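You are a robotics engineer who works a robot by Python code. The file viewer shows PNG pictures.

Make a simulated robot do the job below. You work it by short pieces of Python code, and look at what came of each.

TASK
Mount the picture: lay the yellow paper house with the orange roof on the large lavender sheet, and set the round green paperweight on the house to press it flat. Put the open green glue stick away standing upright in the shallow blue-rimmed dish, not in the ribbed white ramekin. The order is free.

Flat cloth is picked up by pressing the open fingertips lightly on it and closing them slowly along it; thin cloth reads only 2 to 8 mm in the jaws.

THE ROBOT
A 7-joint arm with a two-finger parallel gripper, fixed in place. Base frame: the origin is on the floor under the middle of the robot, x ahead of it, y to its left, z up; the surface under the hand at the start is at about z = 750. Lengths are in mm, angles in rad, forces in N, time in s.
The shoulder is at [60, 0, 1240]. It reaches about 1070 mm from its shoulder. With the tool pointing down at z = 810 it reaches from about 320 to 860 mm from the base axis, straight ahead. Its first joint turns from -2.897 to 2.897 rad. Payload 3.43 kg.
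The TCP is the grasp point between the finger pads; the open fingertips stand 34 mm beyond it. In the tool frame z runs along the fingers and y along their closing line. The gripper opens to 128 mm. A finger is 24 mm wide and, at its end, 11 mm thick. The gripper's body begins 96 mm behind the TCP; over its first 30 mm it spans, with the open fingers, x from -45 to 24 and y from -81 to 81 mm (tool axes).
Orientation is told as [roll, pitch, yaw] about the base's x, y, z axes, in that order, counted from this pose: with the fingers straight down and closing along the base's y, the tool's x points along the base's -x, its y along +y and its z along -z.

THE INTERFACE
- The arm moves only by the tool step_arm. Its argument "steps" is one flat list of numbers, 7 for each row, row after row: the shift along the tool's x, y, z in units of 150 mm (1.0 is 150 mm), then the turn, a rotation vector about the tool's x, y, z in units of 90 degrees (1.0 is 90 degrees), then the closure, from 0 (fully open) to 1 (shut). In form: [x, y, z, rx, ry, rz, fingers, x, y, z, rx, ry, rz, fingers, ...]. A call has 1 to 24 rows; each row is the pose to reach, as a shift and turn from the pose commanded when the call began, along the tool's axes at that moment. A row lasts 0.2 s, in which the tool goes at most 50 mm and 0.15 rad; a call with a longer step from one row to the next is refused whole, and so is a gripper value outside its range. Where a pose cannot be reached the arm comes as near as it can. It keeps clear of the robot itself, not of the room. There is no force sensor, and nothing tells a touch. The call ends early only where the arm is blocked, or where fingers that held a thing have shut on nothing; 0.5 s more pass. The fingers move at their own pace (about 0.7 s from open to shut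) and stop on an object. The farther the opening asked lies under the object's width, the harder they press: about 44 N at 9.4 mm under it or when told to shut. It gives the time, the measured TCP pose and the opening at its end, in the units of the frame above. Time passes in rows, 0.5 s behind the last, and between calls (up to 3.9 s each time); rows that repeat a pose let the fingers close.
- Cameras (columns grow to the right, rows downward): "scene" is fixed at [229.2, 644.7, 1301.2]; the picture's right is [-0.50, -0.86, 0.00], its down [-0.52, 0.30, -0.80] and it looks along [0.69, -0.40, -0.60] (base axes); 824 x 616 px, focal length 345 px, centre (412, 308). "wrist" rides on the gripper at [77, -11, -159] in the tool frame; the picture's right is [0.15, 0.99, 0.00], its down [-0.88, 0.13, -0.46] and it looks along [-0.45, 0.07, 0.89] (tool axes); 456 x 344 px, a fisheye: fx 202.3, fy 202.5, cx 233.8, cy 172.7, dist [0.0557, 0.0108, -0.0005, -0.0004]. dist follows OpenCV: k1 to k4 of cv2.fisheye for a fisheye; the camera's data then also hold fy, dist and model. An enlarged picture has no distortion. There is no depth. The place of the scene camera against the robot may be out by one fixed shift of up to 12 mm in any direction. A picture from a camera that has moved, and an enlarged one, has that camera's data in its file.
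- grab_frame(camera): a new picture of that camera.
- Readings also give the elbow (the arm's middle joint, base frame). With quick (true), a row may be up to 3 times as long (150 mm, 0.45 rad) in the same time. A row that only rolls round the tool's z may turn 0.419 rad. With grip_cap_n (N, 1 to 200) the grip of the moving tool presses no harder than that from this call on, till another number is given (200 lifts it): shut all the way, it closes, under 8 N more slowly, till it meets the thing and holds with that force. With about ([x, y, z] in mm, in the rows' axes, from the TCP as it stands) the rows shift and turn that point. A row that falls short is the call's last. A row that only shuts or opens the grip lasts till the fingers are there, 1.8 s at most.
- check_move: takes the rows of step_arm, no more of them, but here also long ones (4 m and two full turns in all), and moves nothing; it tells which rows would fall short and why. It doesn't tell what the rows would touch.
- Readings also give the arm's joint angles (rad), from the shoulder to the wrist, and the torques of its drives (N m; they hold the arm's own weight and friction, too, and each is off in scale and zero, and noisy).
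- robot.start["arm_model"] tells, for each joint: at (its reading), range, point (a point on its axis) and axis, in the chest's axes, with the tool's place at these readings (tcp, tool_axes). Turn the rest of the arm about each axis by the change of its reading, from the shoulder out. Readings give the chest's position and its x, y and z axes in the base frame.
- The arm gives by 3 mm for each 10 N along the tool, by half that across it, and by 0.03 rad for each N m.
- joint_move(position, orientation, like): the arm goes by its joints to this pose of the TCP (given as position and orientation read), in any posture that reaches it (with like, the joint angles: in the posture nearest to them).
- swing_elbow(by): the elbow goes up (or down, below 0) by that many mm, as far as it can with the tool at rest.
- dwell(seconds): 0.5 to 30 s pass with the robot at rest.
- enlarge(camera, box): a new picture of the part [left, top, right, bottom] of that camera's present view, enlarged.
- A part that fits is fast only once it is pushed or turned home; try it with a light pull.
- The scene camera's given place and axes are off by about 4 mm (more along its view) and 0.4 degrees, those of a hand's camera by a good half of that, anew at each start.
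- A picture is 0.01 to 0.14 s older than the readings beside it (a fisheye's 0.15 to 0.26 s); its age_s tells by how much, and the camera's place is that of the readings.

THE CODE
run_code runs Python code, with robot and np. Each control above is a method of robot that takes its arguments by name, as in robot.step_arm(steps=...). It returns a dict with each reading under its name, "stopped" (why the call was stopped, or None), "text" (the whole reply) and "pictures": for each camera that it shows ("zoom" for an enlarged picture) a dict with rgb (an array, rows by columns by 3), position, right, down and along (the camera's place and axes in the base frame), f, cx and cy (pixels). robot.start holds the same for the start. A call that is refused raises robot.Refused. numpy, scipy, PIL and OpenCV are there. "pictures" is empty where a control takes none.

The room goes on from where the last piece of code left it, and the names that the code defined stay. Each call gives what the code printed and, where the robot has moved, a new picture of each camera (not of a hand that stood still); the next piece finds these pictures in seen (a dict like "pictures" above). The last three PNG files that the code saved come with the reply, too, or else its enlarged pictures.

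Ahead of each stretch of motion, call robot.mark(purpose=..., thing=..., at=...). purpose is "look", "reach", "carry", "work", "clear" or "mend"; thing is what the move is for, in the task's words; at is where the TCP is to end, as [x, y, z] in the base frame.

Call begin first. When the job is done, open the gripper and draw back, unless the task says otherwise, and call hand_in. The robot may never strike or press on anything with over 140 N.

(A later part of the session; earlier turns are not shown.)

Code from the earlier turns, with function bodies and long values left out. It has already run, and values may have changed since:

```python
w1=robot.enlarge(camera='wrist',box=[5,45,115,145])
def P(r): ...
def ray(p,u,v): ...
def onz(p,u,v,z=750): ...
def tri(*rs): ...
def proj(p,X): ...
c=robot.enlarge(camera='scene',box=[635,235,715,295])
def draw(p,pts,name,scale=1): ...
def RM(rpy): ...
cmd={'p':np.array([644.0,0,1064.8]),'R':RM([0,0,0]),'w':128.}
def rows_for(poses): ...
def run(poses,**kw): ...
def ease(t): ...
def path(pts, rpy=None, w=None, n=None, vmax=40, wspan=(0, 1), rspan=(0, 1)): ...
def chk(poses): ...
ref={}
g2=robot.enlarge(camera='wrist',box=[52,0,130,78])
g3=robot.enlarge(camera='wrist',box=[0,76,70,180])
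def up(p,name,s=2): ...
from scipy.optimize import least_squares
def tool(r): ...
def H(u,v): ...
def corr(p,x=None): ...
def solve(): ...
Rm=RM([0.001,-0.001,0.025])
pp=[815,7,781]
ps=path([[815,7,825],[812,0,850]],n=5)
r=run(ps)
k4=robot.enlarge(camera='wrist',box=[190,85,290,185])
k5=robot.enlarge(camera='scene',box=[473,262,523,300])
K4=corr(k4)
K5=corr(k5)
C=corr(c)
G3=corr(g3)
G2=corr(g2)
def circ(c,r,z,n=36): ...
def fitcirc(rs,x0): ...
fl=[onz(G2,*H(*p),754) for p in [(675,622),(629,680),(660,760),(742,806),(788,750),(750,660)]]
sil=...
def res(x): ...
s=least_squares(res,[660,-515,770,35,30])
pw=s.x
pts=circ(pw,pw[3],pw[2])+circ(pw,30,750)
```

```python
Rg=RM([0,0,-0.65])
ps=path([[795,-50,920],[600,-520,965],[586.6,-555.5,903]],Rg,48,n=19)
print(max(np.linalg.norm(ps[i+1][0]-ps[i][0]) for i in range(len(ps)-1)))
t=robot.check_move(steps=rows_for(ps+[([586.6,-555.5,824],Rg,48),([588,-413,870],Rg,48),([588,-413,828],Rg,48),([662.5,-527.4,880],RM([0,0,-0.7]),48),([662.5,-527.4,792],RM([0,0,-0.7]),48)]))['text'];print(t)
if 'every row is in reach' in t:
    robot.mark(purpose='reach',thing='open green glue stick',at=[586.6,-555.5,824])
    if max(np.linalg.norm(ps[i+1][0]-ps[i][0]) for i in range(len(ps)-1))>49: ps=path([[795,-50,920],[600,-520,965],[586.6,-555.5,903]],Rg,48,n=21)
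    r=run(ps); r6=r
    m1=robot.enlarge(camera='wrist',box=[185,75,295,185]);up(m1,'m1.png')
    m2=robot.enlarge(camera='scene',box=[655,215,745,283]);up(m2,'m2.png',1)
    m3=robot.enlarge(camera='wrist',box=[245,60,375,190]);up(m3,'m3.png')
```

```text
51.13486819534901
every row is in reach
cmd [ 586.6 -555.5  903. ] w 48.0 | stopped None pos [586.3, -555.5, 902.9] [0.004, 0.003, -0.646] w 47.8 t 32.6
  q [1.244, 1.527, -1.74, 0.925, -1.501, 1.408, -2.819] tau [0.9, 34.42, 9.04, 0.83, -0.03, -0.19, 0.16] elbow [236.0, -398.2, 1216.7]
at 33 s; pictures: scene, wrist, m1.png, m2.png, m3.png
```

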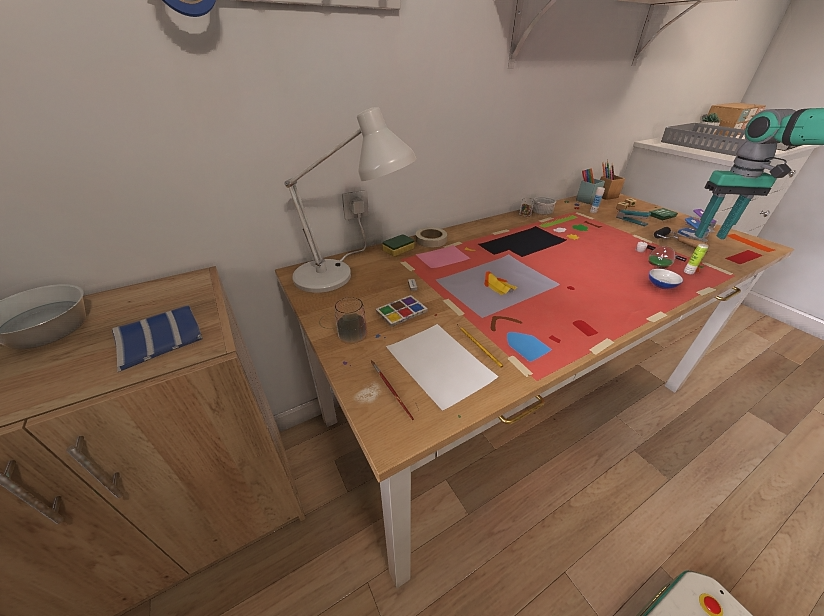

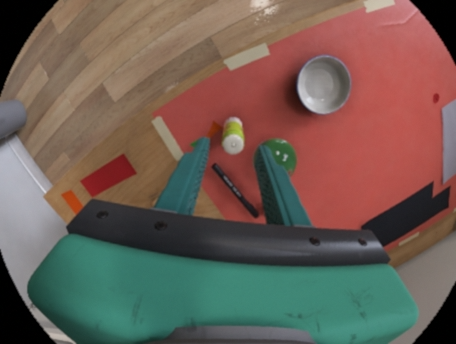

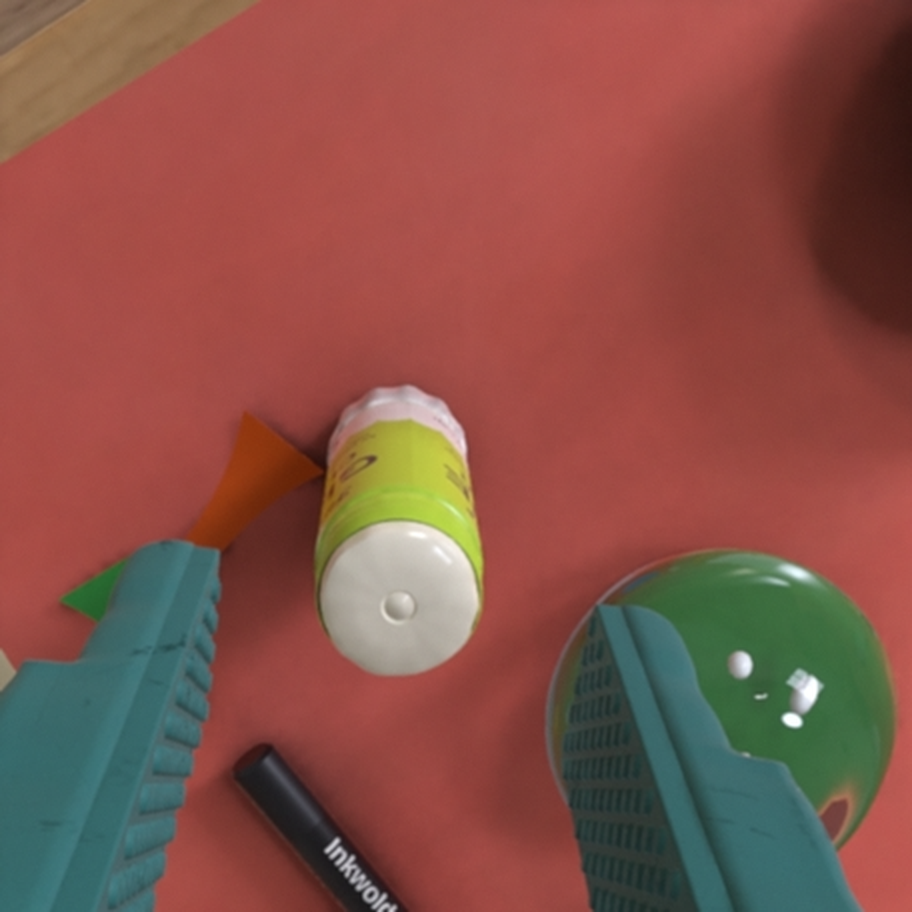

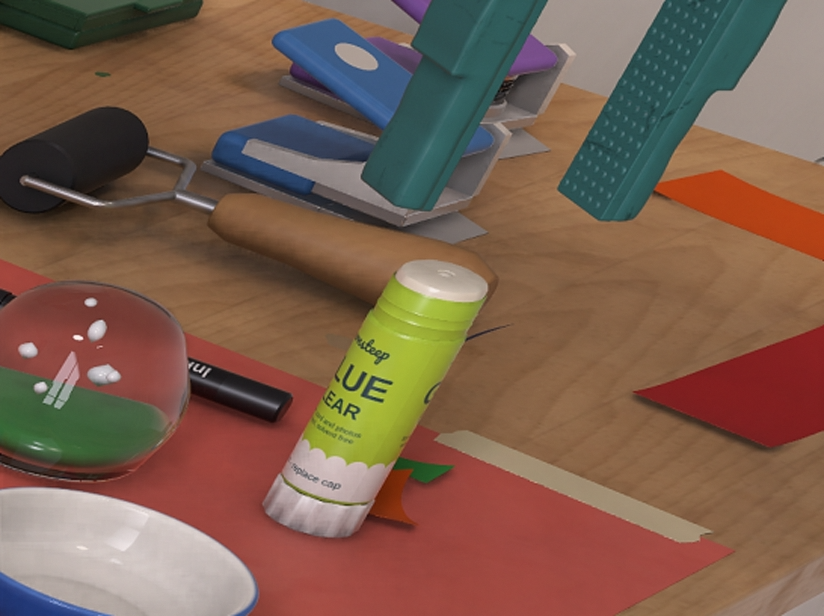

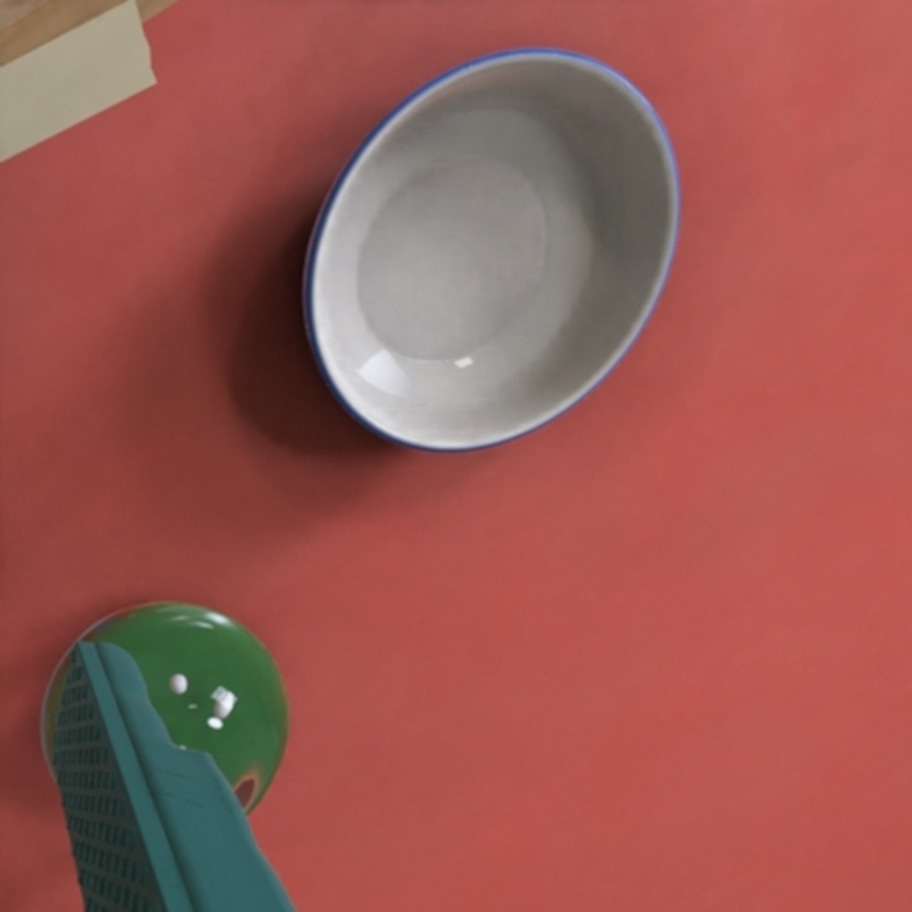

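```python
M1,M2,M3=corr(m1),corr(m2),corr(m3)
print('glue top',tri(ray(M1,*H(398,606)),ray(M2,446,274)))
print('tape',onz(M3,*H(157,83),750))
rim3=[ray(M3,*H(*p)) for p in [(540,50),(640,97),(677,200),(645,320),(560,409),(450,448),(350,410),(309,295),(340,180),(430,85)]]
rimC=[ray(C,*p) for p in [(148,383),(230,349),(330,357),(430,398),(491,465),(400,503),(300,487),(200,443)]]
rimG=[ray(G2,*H(*p)) for p in [(575,479),(478,600),(520,735),(620,838),(715,866),(803,740),(760,610),(670,515)]]
print('rim',fitcirc(rim3+rimC+rimG,[585,-402,780,45]))
fl3=[ray(M3,*H(*p)) for p in [(470,157),(548,225),(520,315),(430,359),(357,285),(390,195)]]
flG=[ray(G2,*H(*p)) for p in [(675,622),(629,680),(660,760),(742,806),(788,750),(750,660)]]
W2=corr(ref['w2_dish']); flW=[ray(W2,*p) for p in [(246,266),(221,300),(250,360),(303,396)]]
print('floor',fitcirc(fl3+flG+flW,[585,-402,755,25]))
sil+= [ray(M3,*H(*p)) for p in [(165,601),(260,638),(289,715),(262,797),(41,720),(65,652)]]
s=least_squares(res,[660,-515,770,35,30]);print('pw',s.x,s.fun)
print('glue width',np.linalg.norm(onz(M1,*H(315,570),822)-onz(M1,*H(485,580),822)))
```

```text
glue top (array([ 587.9, -556.5,  841.5]), [0.5, 0.5])
tape [ 518.3 -458.3  750. ]
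rim (array([ 588. , -411.1,  779.7,   41.5]), np.float64(2.1248624772410096))
floor (array([ 588. , -410.4,  758.6,   22.9]), np.float64(2.3174764792402875))
pw [ 661.5 -523.3  775.4   34.3   36.1] [ 0.5 -1.  -0.6 -0.9 -0.6 -0.8 -0.5  0.6  1.6 -0.4 -0.3 -0.8 -0.5  0.3
  0.7  1.2  0.4  1.4  0.1 -0.6  0.   0.1]
glue width 27.409504377651704
at 33 s; pictures: none, as the robot has not moved
```

```python
Rg=RM([-0.001,0,-0.65])
ps=path([[587.8,-556.6,823]],Rg,n=6)
ps+=[(ps[-1][0],Rg,0)]
r=run(ps,grip_cap_n=15)
m1=robot.enlarge(camera='wrist',box=[185,105,295,215]);up(m1,'m1.png',1)
m2=robot.enlarge(camera='scene',box=[645,225,735,293]);up(m2,'m2.png',1)
```

```text
cmd [ 587.8 -556.6  823. ] w 0 | stopped None pos [587.1, -557.3, 822.5] [-0.002, 0.0, -0.646] w 25.7 t 36.0
  q [1.199, 1.424, -1.778, 0.824, -1.539, 1.321, -2.859] tau [0.86, 33.45, 8.67, -0.31, -0.05, -0.15, 0.09] elbow [253.7, -384.9, 1170.7]
at 36 s; pictures: scene, wrist, m1.png, m2.png
```

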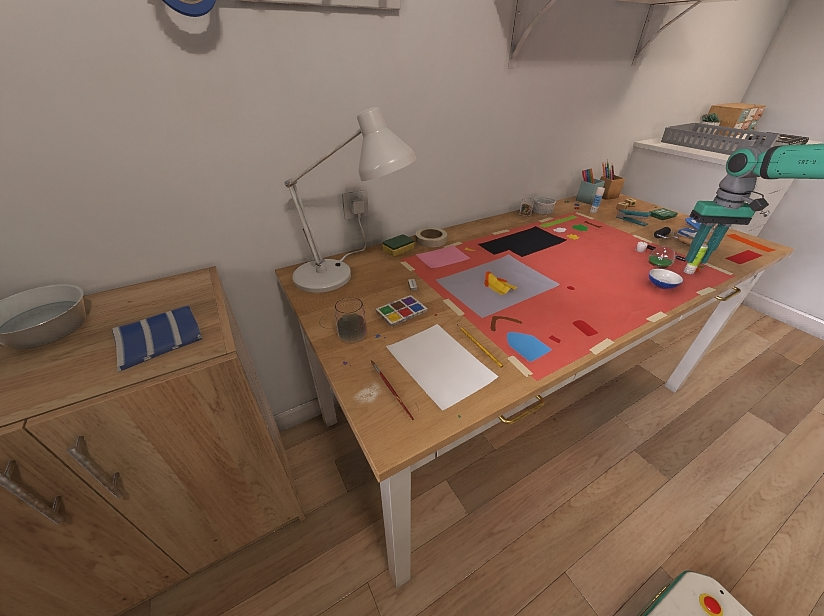

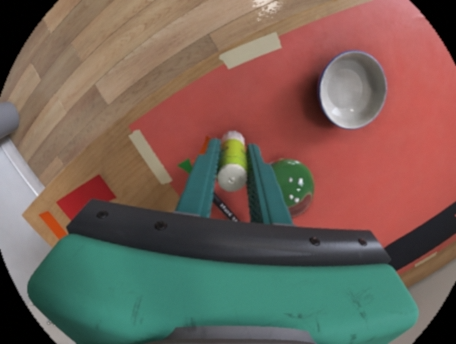

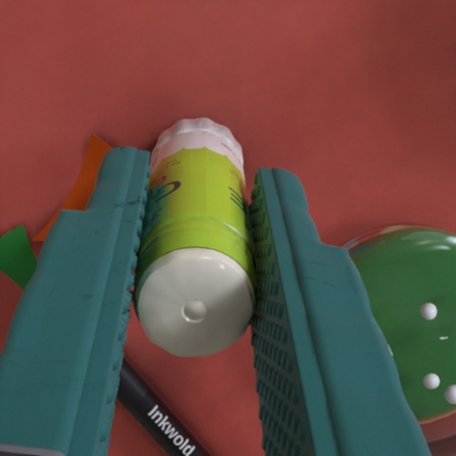

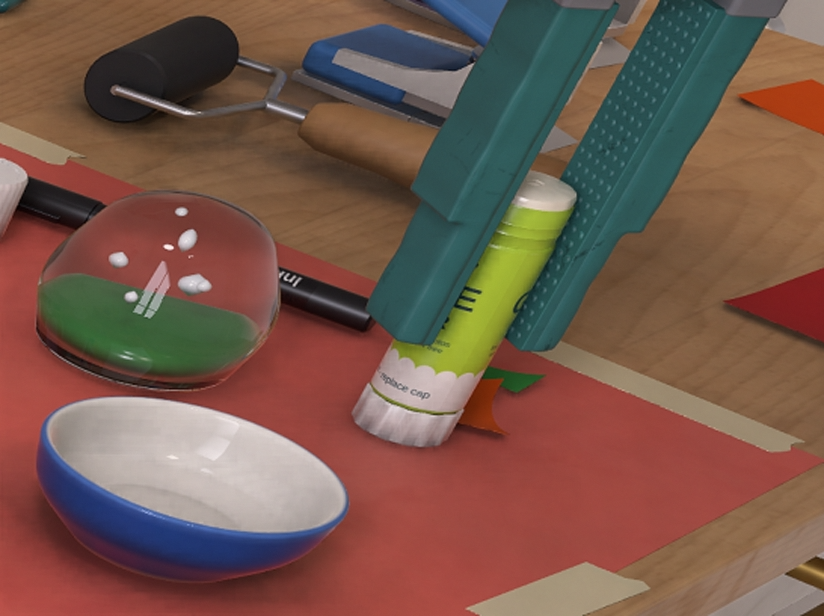

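```python
r7=r
m4=robot.enlarge(camera='wrist',box=[262,150,326,220])
m5=robot.enlarge(camera='wrist',box=[315,52,390,130])
robot.mark(purpose='carry',thing='open green glue stick',at=[588,-411,828])
ps=path([[587.8,-556.6,905],[588,-556,885],[588,-411,890],[588,-411,905],[588,-411,829.5]],Rg,n=14)
for p in ps: print(p[0])
r=run(ps)
m1=robot.enlarge(camera='wrist',box=[185,95,295,205]);up(m1,'m1.png',2)
m2=robot.enlarge(camera='scene',box=[635,238,710,295]);up(m2,'m2.png',1)
up(m4,'m4.png')
```

```text
[ 587.8 -556.6  826. ]
[ 587.8 -556.6  834.7]
[ 587.8 -556.   848.7]
[ 587.8 -552.1  866.8]
[ 587.9 -536.1  881.6]
[ 587.9 -512.   887.3]
[ 588.  -485.8  889.1]
[ 588.  -459.6  888.7]
[ 588.  -435.1  885. ]
[ 588.  -416.9  872.9]
[ 588.  -411.7  855.2]
[ 588.  -411.1  841.2]
[ 588.  -411.   832.5]
[ 588.  -411.   829.5]
cmd [ 588.  -411.   829.5] w 0.0 | stopped None pos [588.2, -410.1, 830.2] [-0.002, 0.002, -0.646] w 25.7 t 39.2
  q [1.299, 1.464, -1.819, 1.37, -1.63, 1.311, -2.402] tau [0.78, 29.6, 10.93, 1.64, -0.15, -0.26, 0.13] elbow [213.8, -403.7, 1187.7]
at 39 s; pictures: scene, wrist, m1.png, m2.png, m4.png
```

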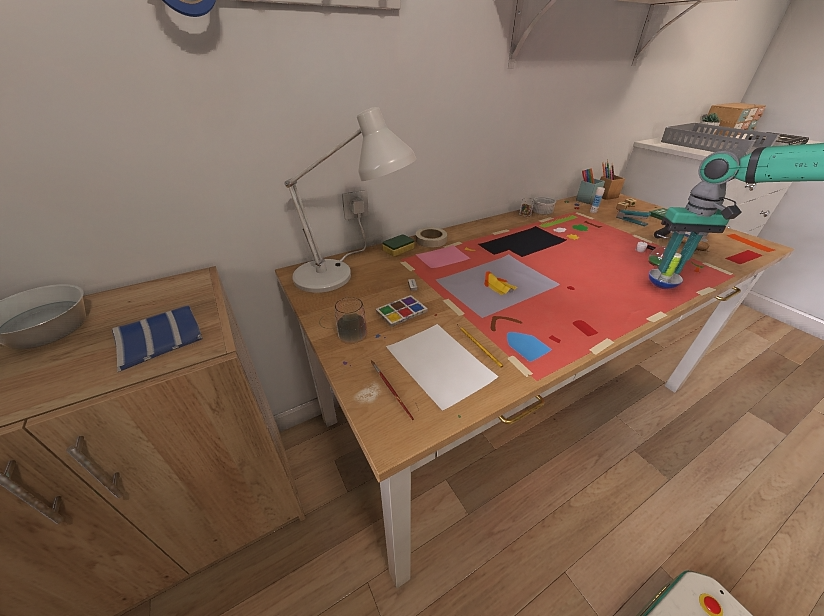

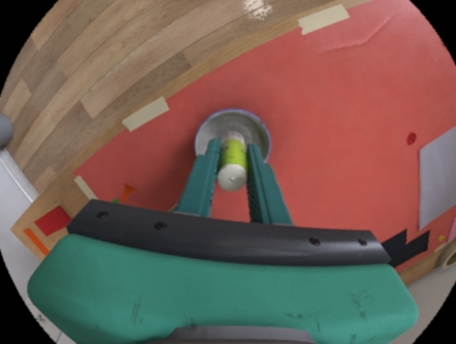

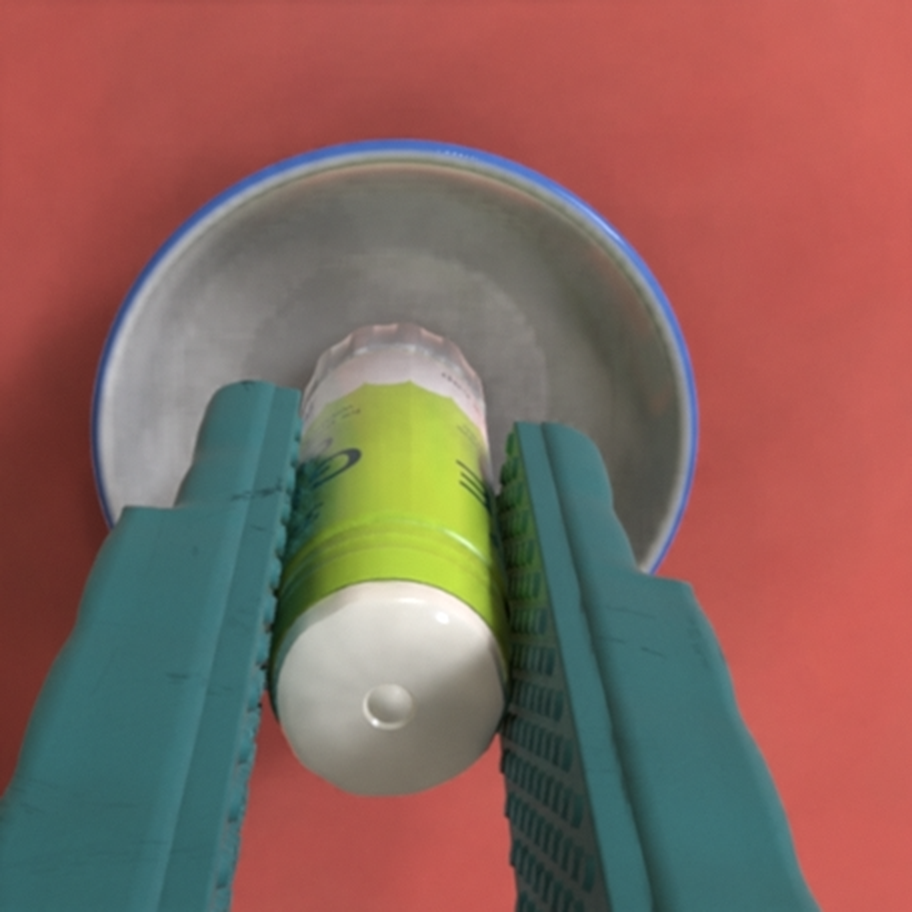

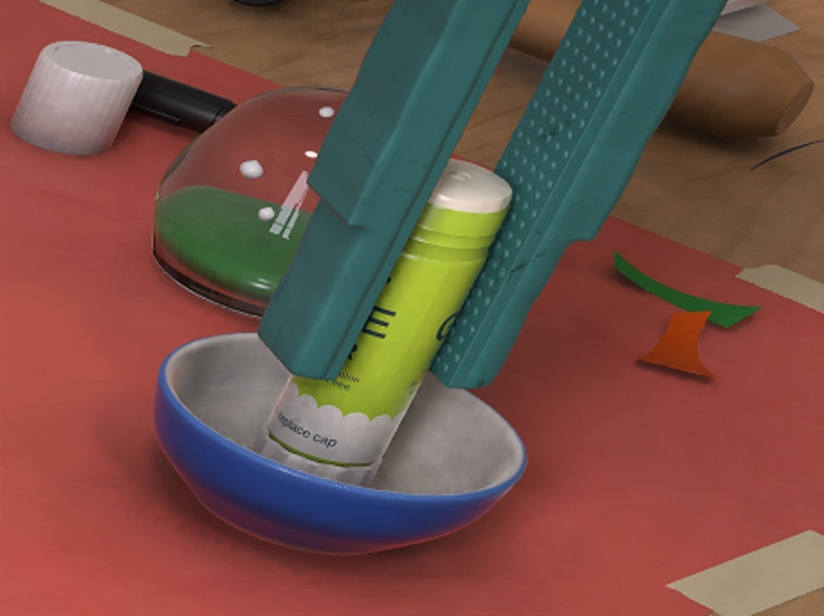

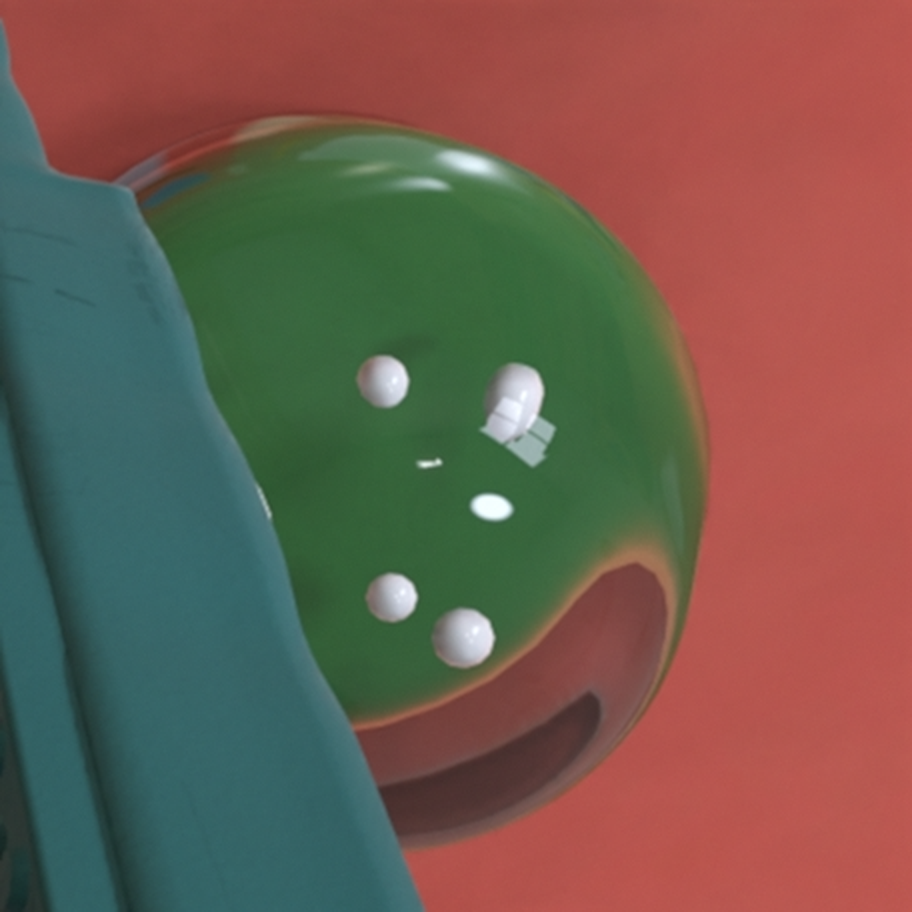

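```python
r8=r
ps=path([[588,-411,826.3]],n=2)
r=run(ps)
m6=robot.enlarge(camera='wrist',box=[185,95,295,205]);up(m6,'m6.png',2)
m7=robot.enlarge(camera='scene',box=[635,238,710,295]);up(m7,'m7.png',1)
```

```text
cmd [ 588.  -411.   826.3] w 0.0 | stopped None pos [588.2, -410.2, 830.0] [-0.002, 0.0, -0.646] w 25.7 t 39.8
  q [1.299, 1.464, -1.819, 1.368, -1.63, 1.309, -2.402] tau [0.24, 25.8, 8.49, 0.04, -0.31, -0.5, 0.05] elbow [213.8, -403.7, 1187.7]
at 40 s; pictures: scene, wrist, m6.png, m7.png
```

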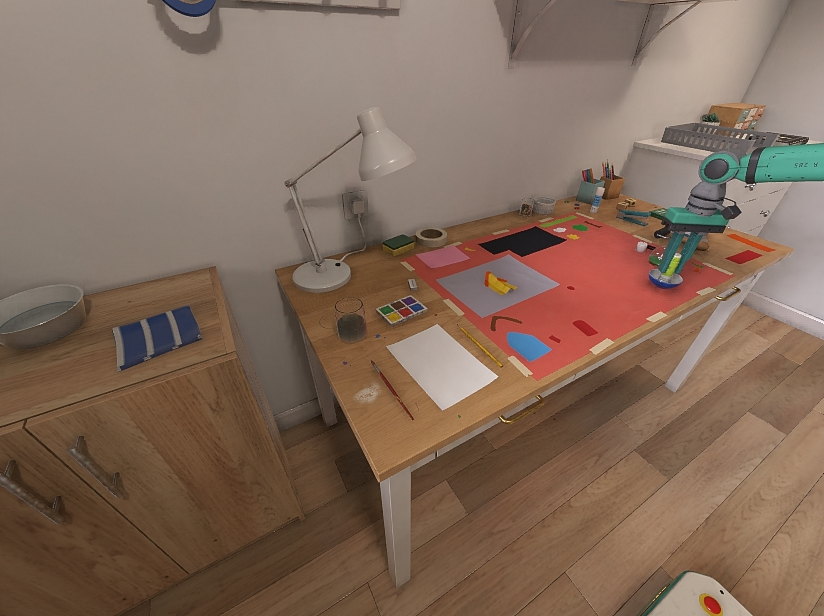

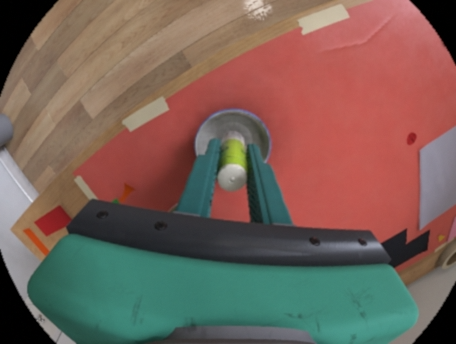

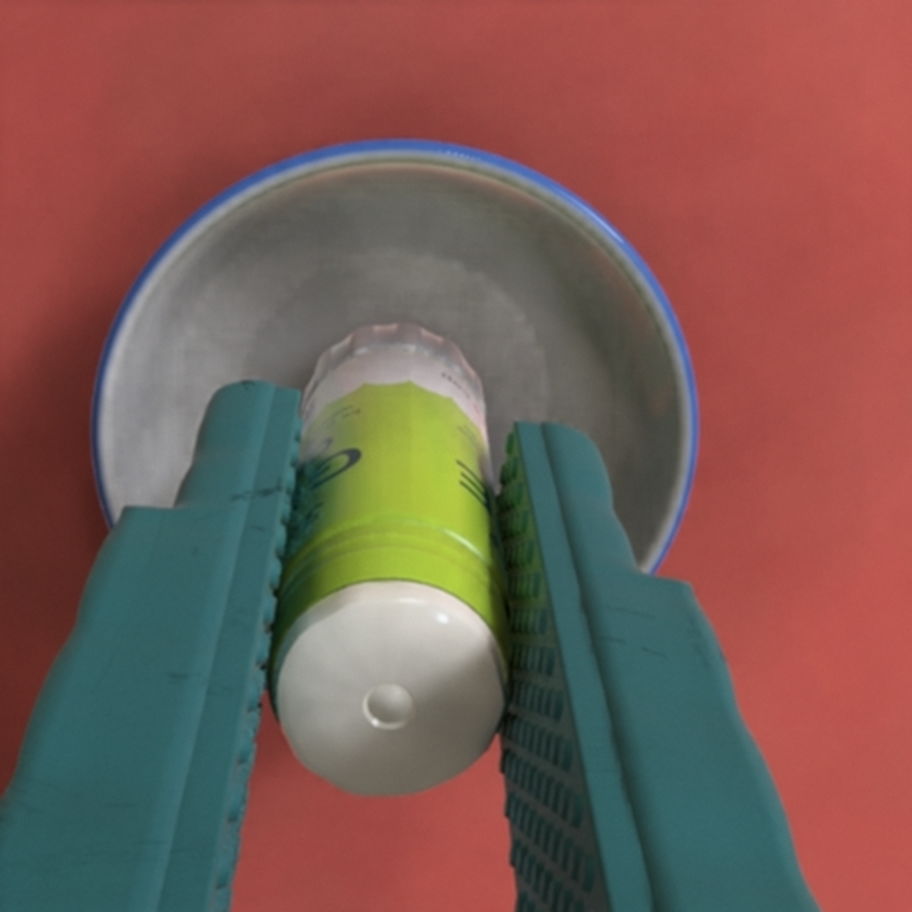

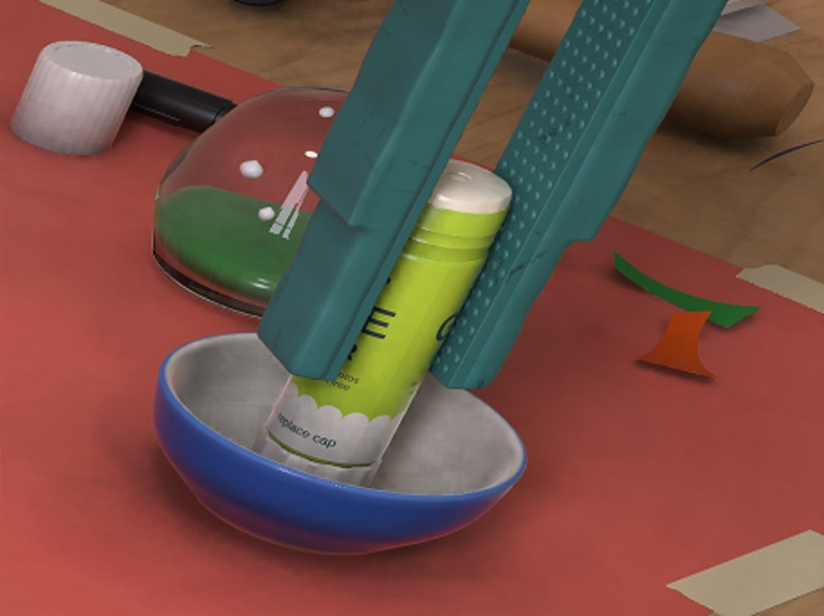

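```python
robot.mark(purpose='clear',thing='open green glue stick',at=[588,-411,900])
ps=[([588,-411,829.3],Rg,0),([588,-411,829.8],Rg,32),([588,-411,830.5],Rg,46)]
r=run(ps)
if r['gripper_width']>40:
    robot.mark(purpose='reach',thing='round green paperweight',at=[662,-525,795])
    Rp=RM([0,0,-0.65])
    ps=path([[588,-411,930],[588,-411,925],[655,-515,935],[662,-525,915],[662,-525,862]],Rp,95,n=12,wspan=(0,0.5))
    for p in ps: print(p[0],round(p[2]))
    r=run(ps); r9=r
    n1=robot.enlarge(camera='wrist',box=[180,85,290,195]);up(n1,'n1.png',2)
    n2=robot.enlarge(camera='scene',box=[630,225,720,295]);up(n2,'n2.png',1)
```

```text
cmd [ 588.  -411.   830.5] w 46 | stopped None pos [586.5, -409.6, 831.1] [-0.002, 0.002, -0.646] w 45.8 t 41.0
  q [1.297, 1.466, -1.817, 1.372, -1.627, 1.311, -2.4] tau [0.72, 30.05, 11.73, 1.62, 0.05, -0.09, 0.09] elbow [212.0, -404.2, 1183.6]
[ 588.  -411.   834.6] 48
[ 588.  -411.   846.7] 53
[ 588.4 -411.6  865.9] 60
[ 590.6 -415.1  890.6] 70
[ 600.2 -429.9  913. ] 82
[ 616.3 -454.9  921.8] 95
[ 633.3 -481.1  921.2] 95
[ 648.5 -504.5  913.1] 95
[ 658.5 -519.7  896.5] 95
[ 661.6 -524.3  878.2] 95
[ 662.  -525.   866.1] 95
[ 662. -525.  862.] 95
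cmd [ 662. -525.  862.] w 95.0 | stopped None pos [660.8, -525.0, 861.4] [0.002, 0.002, -0.648] w 94.8 t 43.9
  q [1.002, 1.454, -1.731, 0.602, -1.503, 1.384, -2.89] tau [-0.79, 35.49, 6.45, 0.16, -0.06, -0.25, 0.16] elbow [326.9, -340.9, 1186.6]
at 44 s; pictures: scene, wrist, n1.png, n2.png
```

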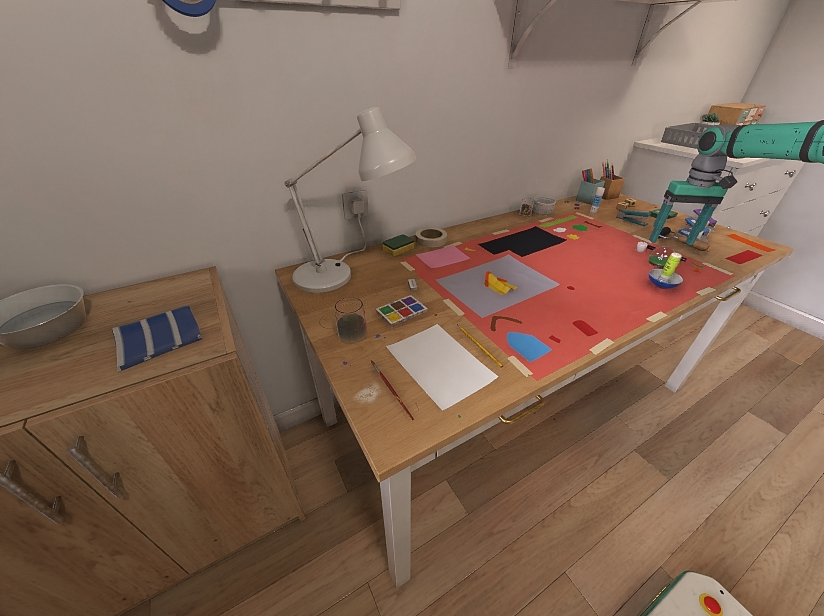

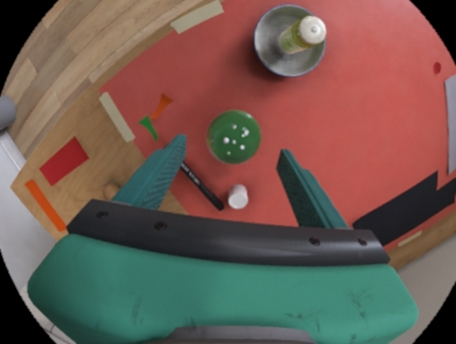

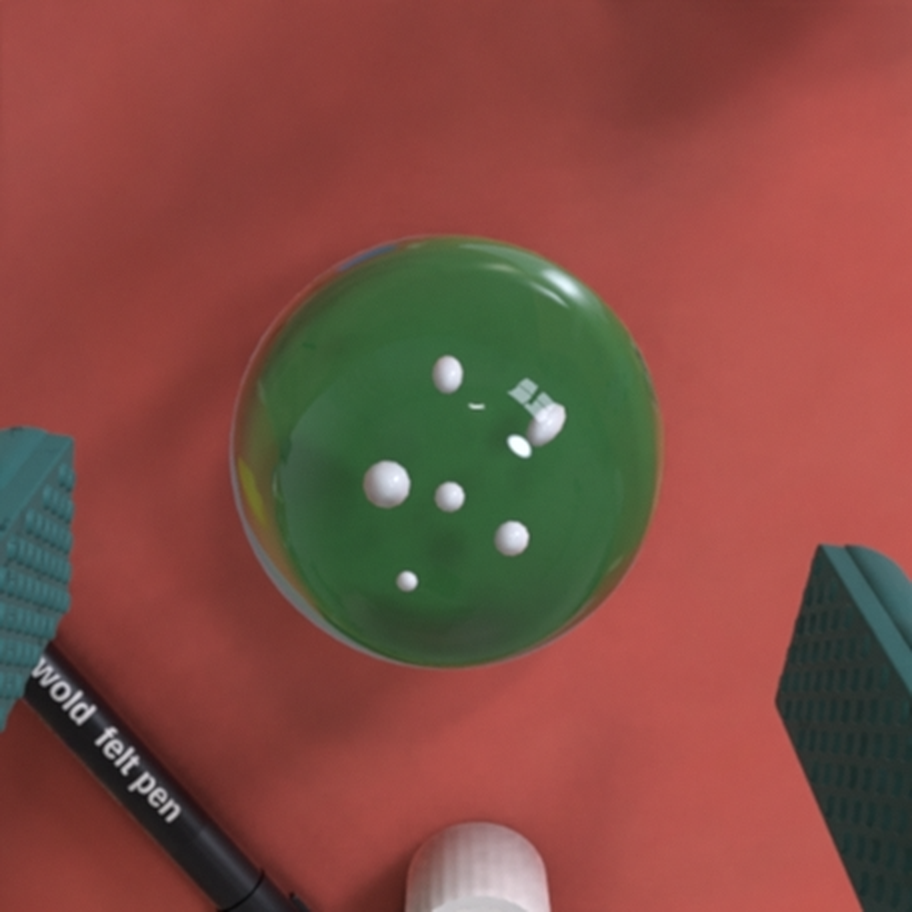

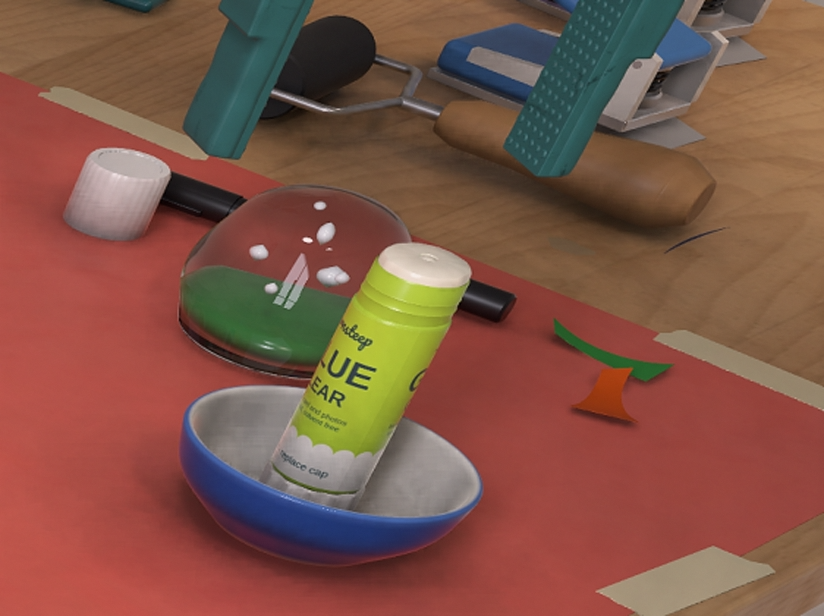

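```python
N1=corr(n1)
sil=[ray(N1,*H(*p)) for p in [(450,235),(600,300),(664,450),(600,602),(450,669),(295,606),(230,455),(295,297)]]*3+[ray(C,*p) for p in [(140,235),(165,180),(215,133),(290,113),(370,132),(408,175),(417,225),(400,280)]]
s=least_squares(res,[660,-515,770,35,30]);print('pw',s.x,np.abs(s.fun).max())
g=[s.x[0]+0.7,s.x[1],794]
Rp=RM([0,-0.001,-0.70])
ps=path([g],Rp,90,n=6)
t=robot.check_move(steps=rows_for(ps))['text'];print(t)
if 'every row is in reach' in t and np.linalg.norm(s.x[:2]-[662,-525])<5:
    ps+=[(ps[-1][0],Rp,0)]
    r=run(ps,grip_cap_n=40)
    n1=robot.enlarge(camera='wrist',box=[175,100,295,220]);up(n1,'n1.png',2)
    n2=robot.enlarge(camera='scene',box=[630,225,720,295]);up(n2,'n2.png',1)
```

```text
pw [ 661.8 -524.4  773.8   34.4   36.2] 0.7881160972530665
every row is in reach
cmd [ 662.5 -524.4  794. ] w 0 | stopped None pos [661.2, -523.6, 793.9] [0.0, -0.005, -0.696] w 0.0 t 46.4
  q [0.911, 1.358, -1.733, 0.407, -1.508, 1.306, -2.937] tau [0.31, 35.38, 4.62, 0.25, -0.01, -0.14, 0.13] elbow [351.8, -310.7, 1141.4]
at 46 s; pictures: scene, wrist, n1.png, n2.png
```

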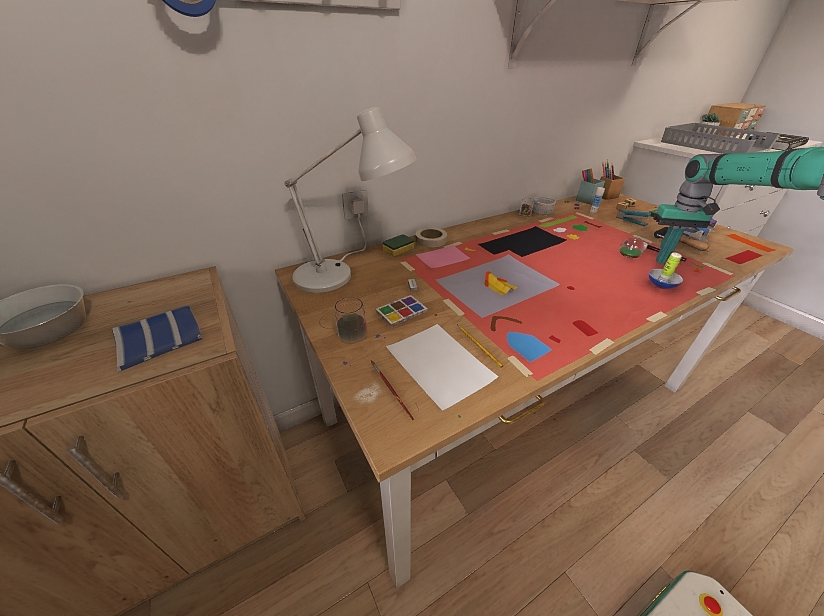

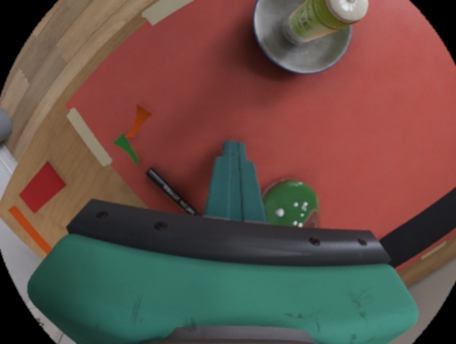

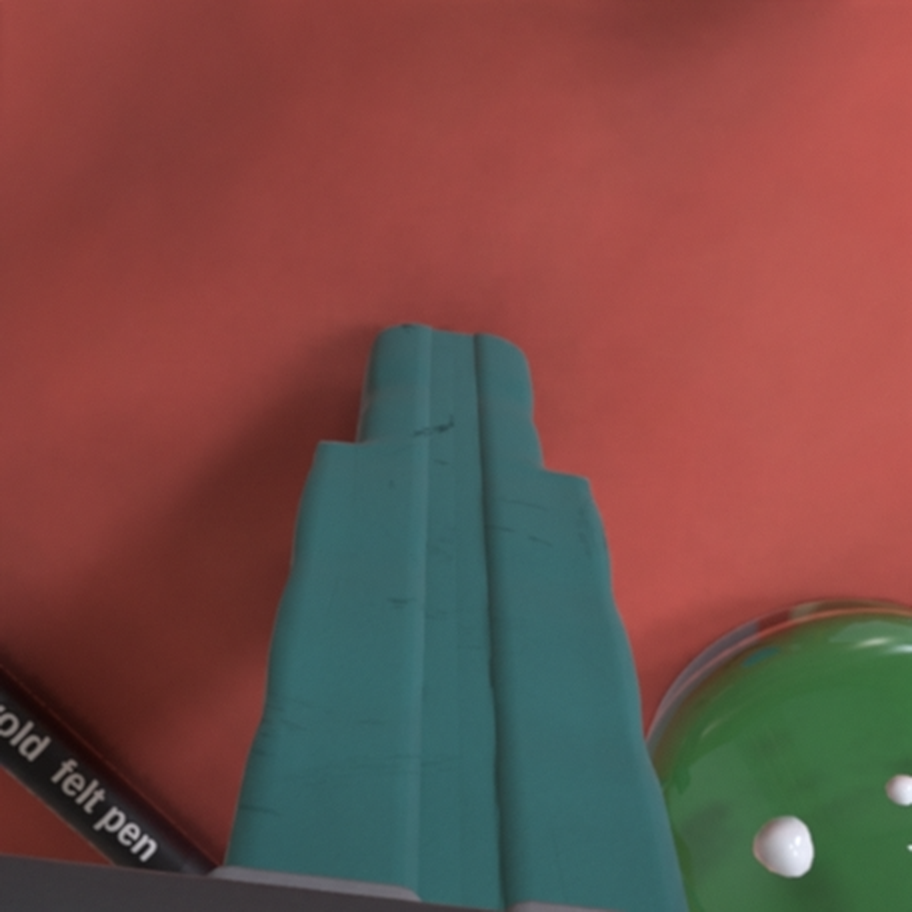

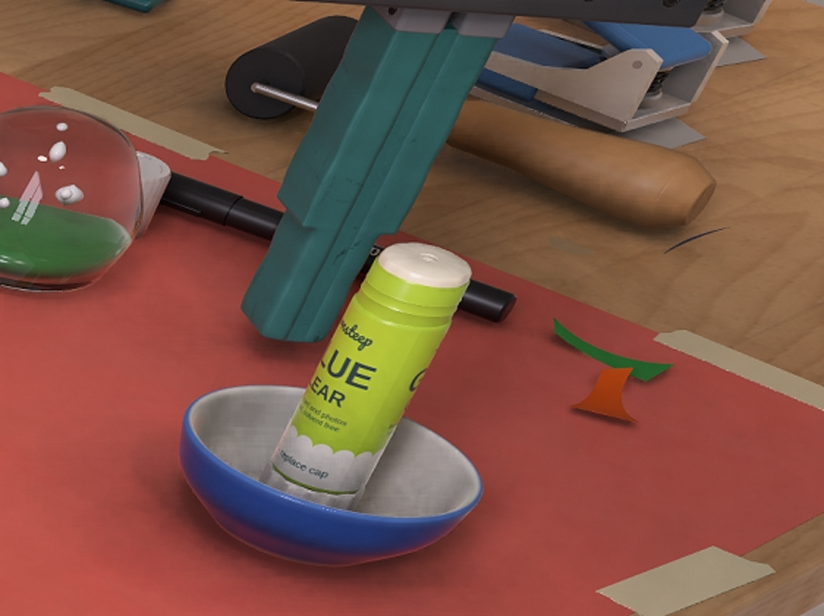

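```python
print(r['text'])
o1=robot.enlarge(camera='scene',box=[605,222,665,267]);up(o1,'o1.png',1)
o2=robot.enlarge(camera='wrist',box=[250,165,330,245]);up(o2,'o2.png',2)
o3=robot.grab_frame(camera='wrist');up(o3,'o3.png',2)
```

```text
clock: 46.4
position: [661.2, -523.6, 793.9]
orientation: [0.0, -0.005, -0.696]
gripper_width: 0.0
joint angles: [0.911, 1.358, -1.733, 0.407, -1.508, 1.306, -2.937]
joint torques: [0.31, 35.38, 4.62, 0.25, -0.01, -0.14, 0.13]
elbow: [351.8, -310.7, 1141.4]
joints allow a turn about the tool's z of: [6.109, 0.0]
chest position: [61.1, 0.1, 1239.4]
chest axes: [[1.0, 0.0, 0.0001], [0.0, 1.0, 0.0001], [-0.0001, -0.0001, 1.0]]
at 46 s; pictures: o1.png, o2.png, o3.png
```

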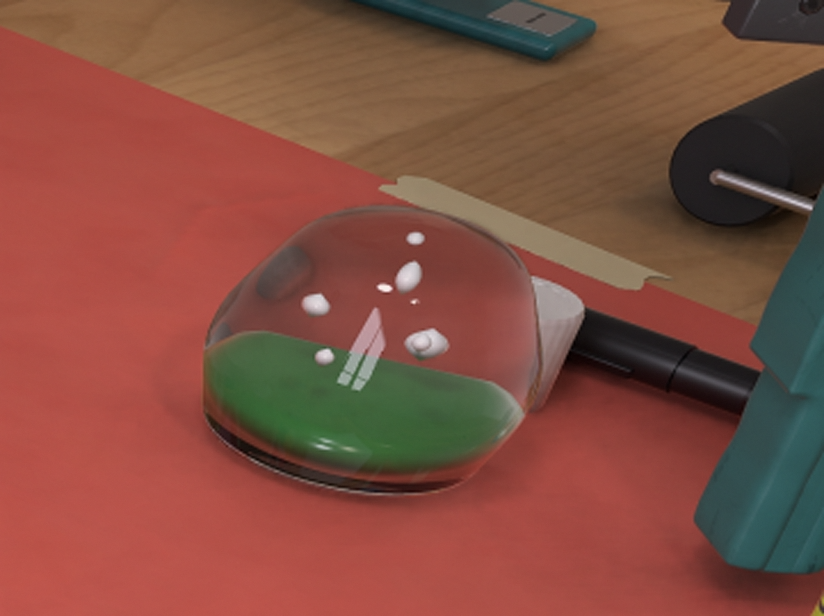

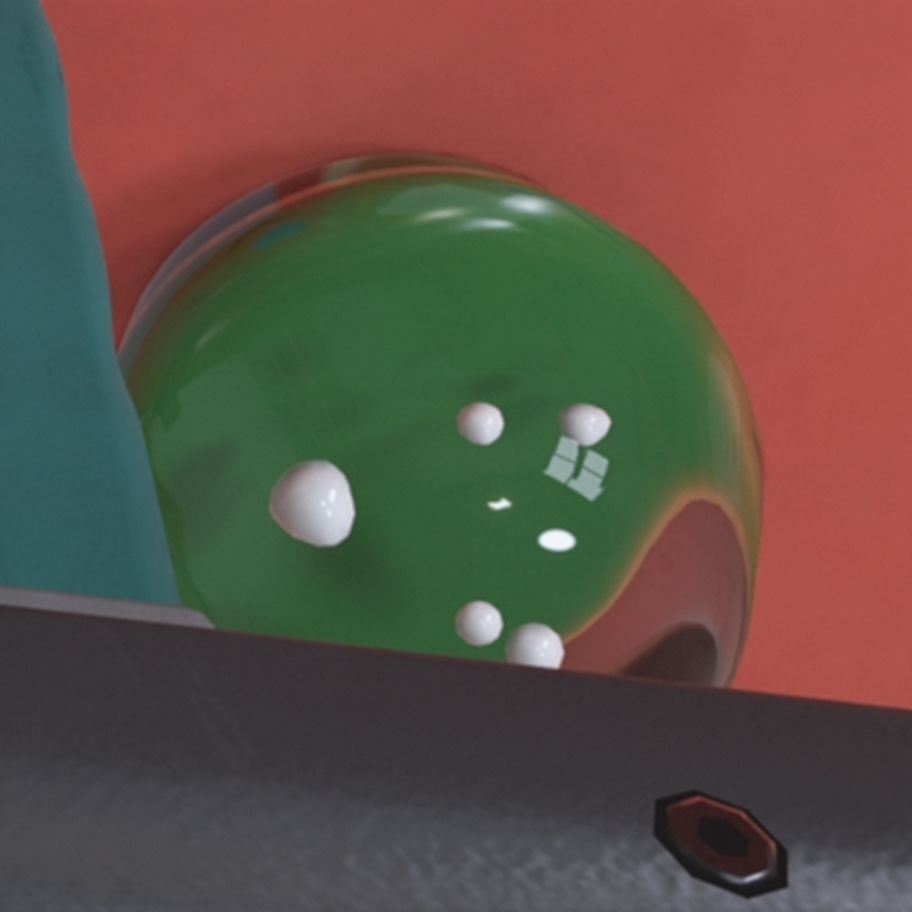

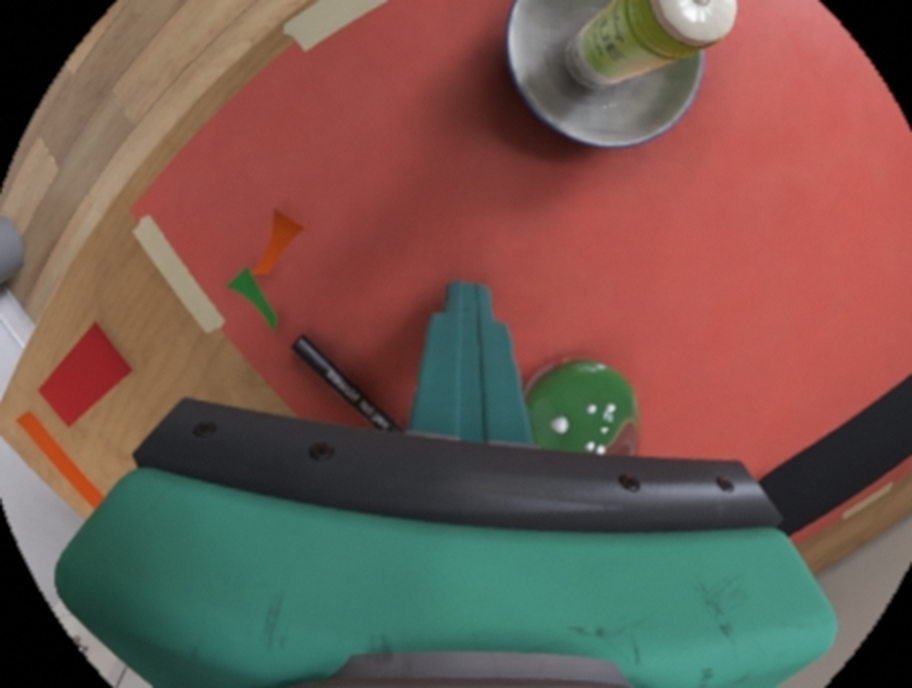

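```python
O1,O2=corr(o1),corr(o2)
sil=[ray(O2,*H(*p)) for p in [(118,345),(175,245),(640,243),(735,365),(765,480),(750,630)]]*2+[ray(O1,*p) for p in [(205,345),(240,290),(310,226),(400,205),(490,231),(530,275),(543,340),(527,405)]]
s=least_squares(res,[750,-505,770,35,35]);print('pw',s.x,np.abs(s.fun).max())
s=least_squares(lambda x:res(np.r_[x,773.8,34.4,36.2]),[750,-505]);print('pw',s.x,np.abs(s.fun).max())
pwc=np.r_[s.x,773.]
print('bubble top',onz(O1,415,238,798.4)-onz(C,304,137,798.4))
capc=tri(ray(C,82,88),ray(corr(r9['pictures']['wrist']),238,199))[0];print('cap',capc)
def grasp(yaw,lean):
    R=RM([0,-lean,yaw]); return pwc-21*R[:,2],R
for yaw,lean in [(-0.7,0.3),(-0.85,0.3),(-0.85,0.36),(-0.85,0.42)]:
    p,R=grasp(yaw,lean)
    cl=min(np.linalg.norm((p+R@[sx,-yy,zz])[:2]-capc[:2]) for sx in(-12,0,12) for yy in (44,55) for zz in (10,34))
    print(yaw,lean,p,R[:,2],'cap clearance',cl-14)
    chk([([670,-524,860],cmd['R'],0),(p+[0,0,70],R,88),(p,R,88)])
```

```text
pw [ 747.7 -503.1  770.9   34.2   39.8] 0.7078197511449389
pw [ 747.  -503.3] 1.5560496610756687
bubble top [84.3 20.4 -0. ]
Traceback (most recent call last):
  File "code27", line 8, in <module>
    capc=tri(ray(C,82,88),ray(corr(r9['pictures']['wrist']),238,199))[0];print('cap',capc)
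                                   ~~~~~~~~~~~~~~^^^^^^^^^
KeyError: 'wrist'
at 46 s; pictures: none, as the robot has not moved
```

```python
print(onz(N1,*H(478,822),750), onz(N1,*H(406,895),752),onz(N1,*H(550,895),752))
capc=np.array([750.5,-568.,772])
def grasp(yaw,lean):
    R=RM([0,-lean,yaw]); return pwc-21*R[:,2],R
for yaw,lean in [(-0.7,0.3),(-0.85,0.25),(-0.85,0.3),(-0.85,0.36),(-1.0,0.36)]:
    p,R=grasp(yaw,lean)
    cl=min(np.linalg.norm((p+R@[sx,-yy,zz])[:2]-capc[:2]) for sx in(-12,0,12) for yy in (44,55) for zz in (10,34))
    print(yaw,lean,p,R[:,2],'cap clearance',cl-14)
    chk([([670,-524,860],cmd['R'],0),(p+[0,0,70],R,88),(p,R,88)])
```

```text
[ 737.7 -558.7  750. ] [ 744.8 -579.2  752. ] [ 758.9 -553.5  752. ]
-0.7 0.3 [ 742.3 -499.3  793.1] [ 0.2 -0.2 -1. ] cap clearance 15.22319583852001
every row is in reach
-0.85 0.25 [ 743.6 -499.4  793.3] [ 0.2 -0.2 -1. ] cap clearance 22.279032313312157
every row is in reach
-0.85 0.3 [ 742.9 -498.6  793.1] [ 0.2 -0.2 -1. ] cap clearance 21.819167809144574
every row is in reach
-0.85 0.36 [ 742.1 -497.7  792.7] [ 0.2 -0.3 -0.9] cap clearance 21.3177063512963
every row is in reach
-1.0 0.36 [ 743.  -497.1  792.7] [ 0.2 -0.3 -0.9] cap clearance 28.250566090642693
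every row is in reach
at 46 s; pictures: scene, wrist
```

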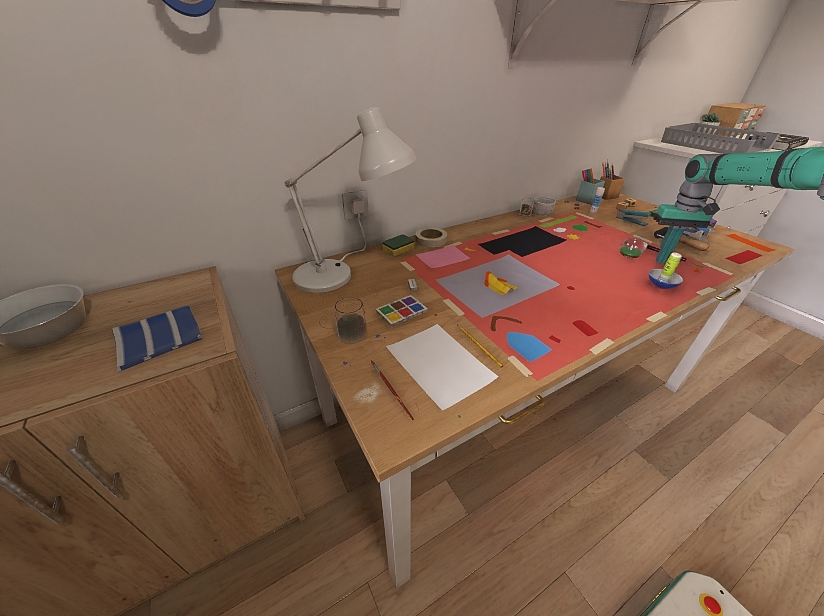

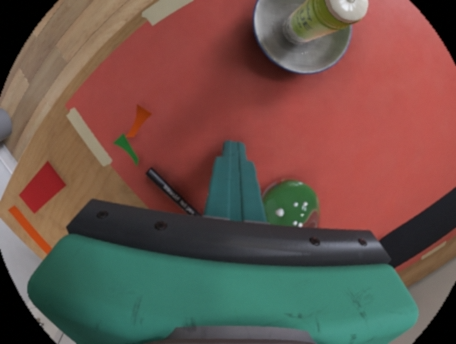

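```python
pg,Rq=grasp(-0.8,0.3)
robot.mark(purpose='mend',thing='round green paperweight',at=[float(x) for x in pg])
pre=pg-55*Rq[:,2]
ps=path([[660,-524,870],[700,-495,890],pre],Rq,92,n=9,wspan=(0.15,0.75))
for p in ps: print(p[0],round(p[2]))
chk(ps)
r=run(ps)
n1=robot.enlarge(camera='wrist',box=[180,90,290,200]);up(n1,'n1.png',2)
n2=robot.enlarge(camera='scene',box=[600,215,675,271]);up(n2,'n2.png',1)
```

```text
[ 662.4 -524.4  798.2] 0
[ 662.7 -523.9  810.4] 0
[ 664.9 -521.8  828.8] 15
[ 671.7 -516.7  850. ] 40
[ 686.5 -507.2  866.3] 67
[ 706.2 -496.6  867.3] 92
[ 720.9 -490.4  857.8] 92
[ 728.9 -487.8  849. ] 92
[ 731.4 -487.2  845.6] 92
every row is in reach
cmd [ 731.4 -487.2  845.6] w 92.0 | stopped None pos [731.8, -486.0, 846.8] [-0.001, -0.3, -0.804] w 92.3 t 48.7
  q [1.038, 1.463, -1.817, 0.922, -1.724, 1.086, -2.368] tau [1.13, 34.14, 9.42, 0.32, -0.28, -0.46, 0.12] elbow [312.1, -349.4, 1183.2]
at 49 s; pictures: scene, wrist, n1.png, n2.png
```

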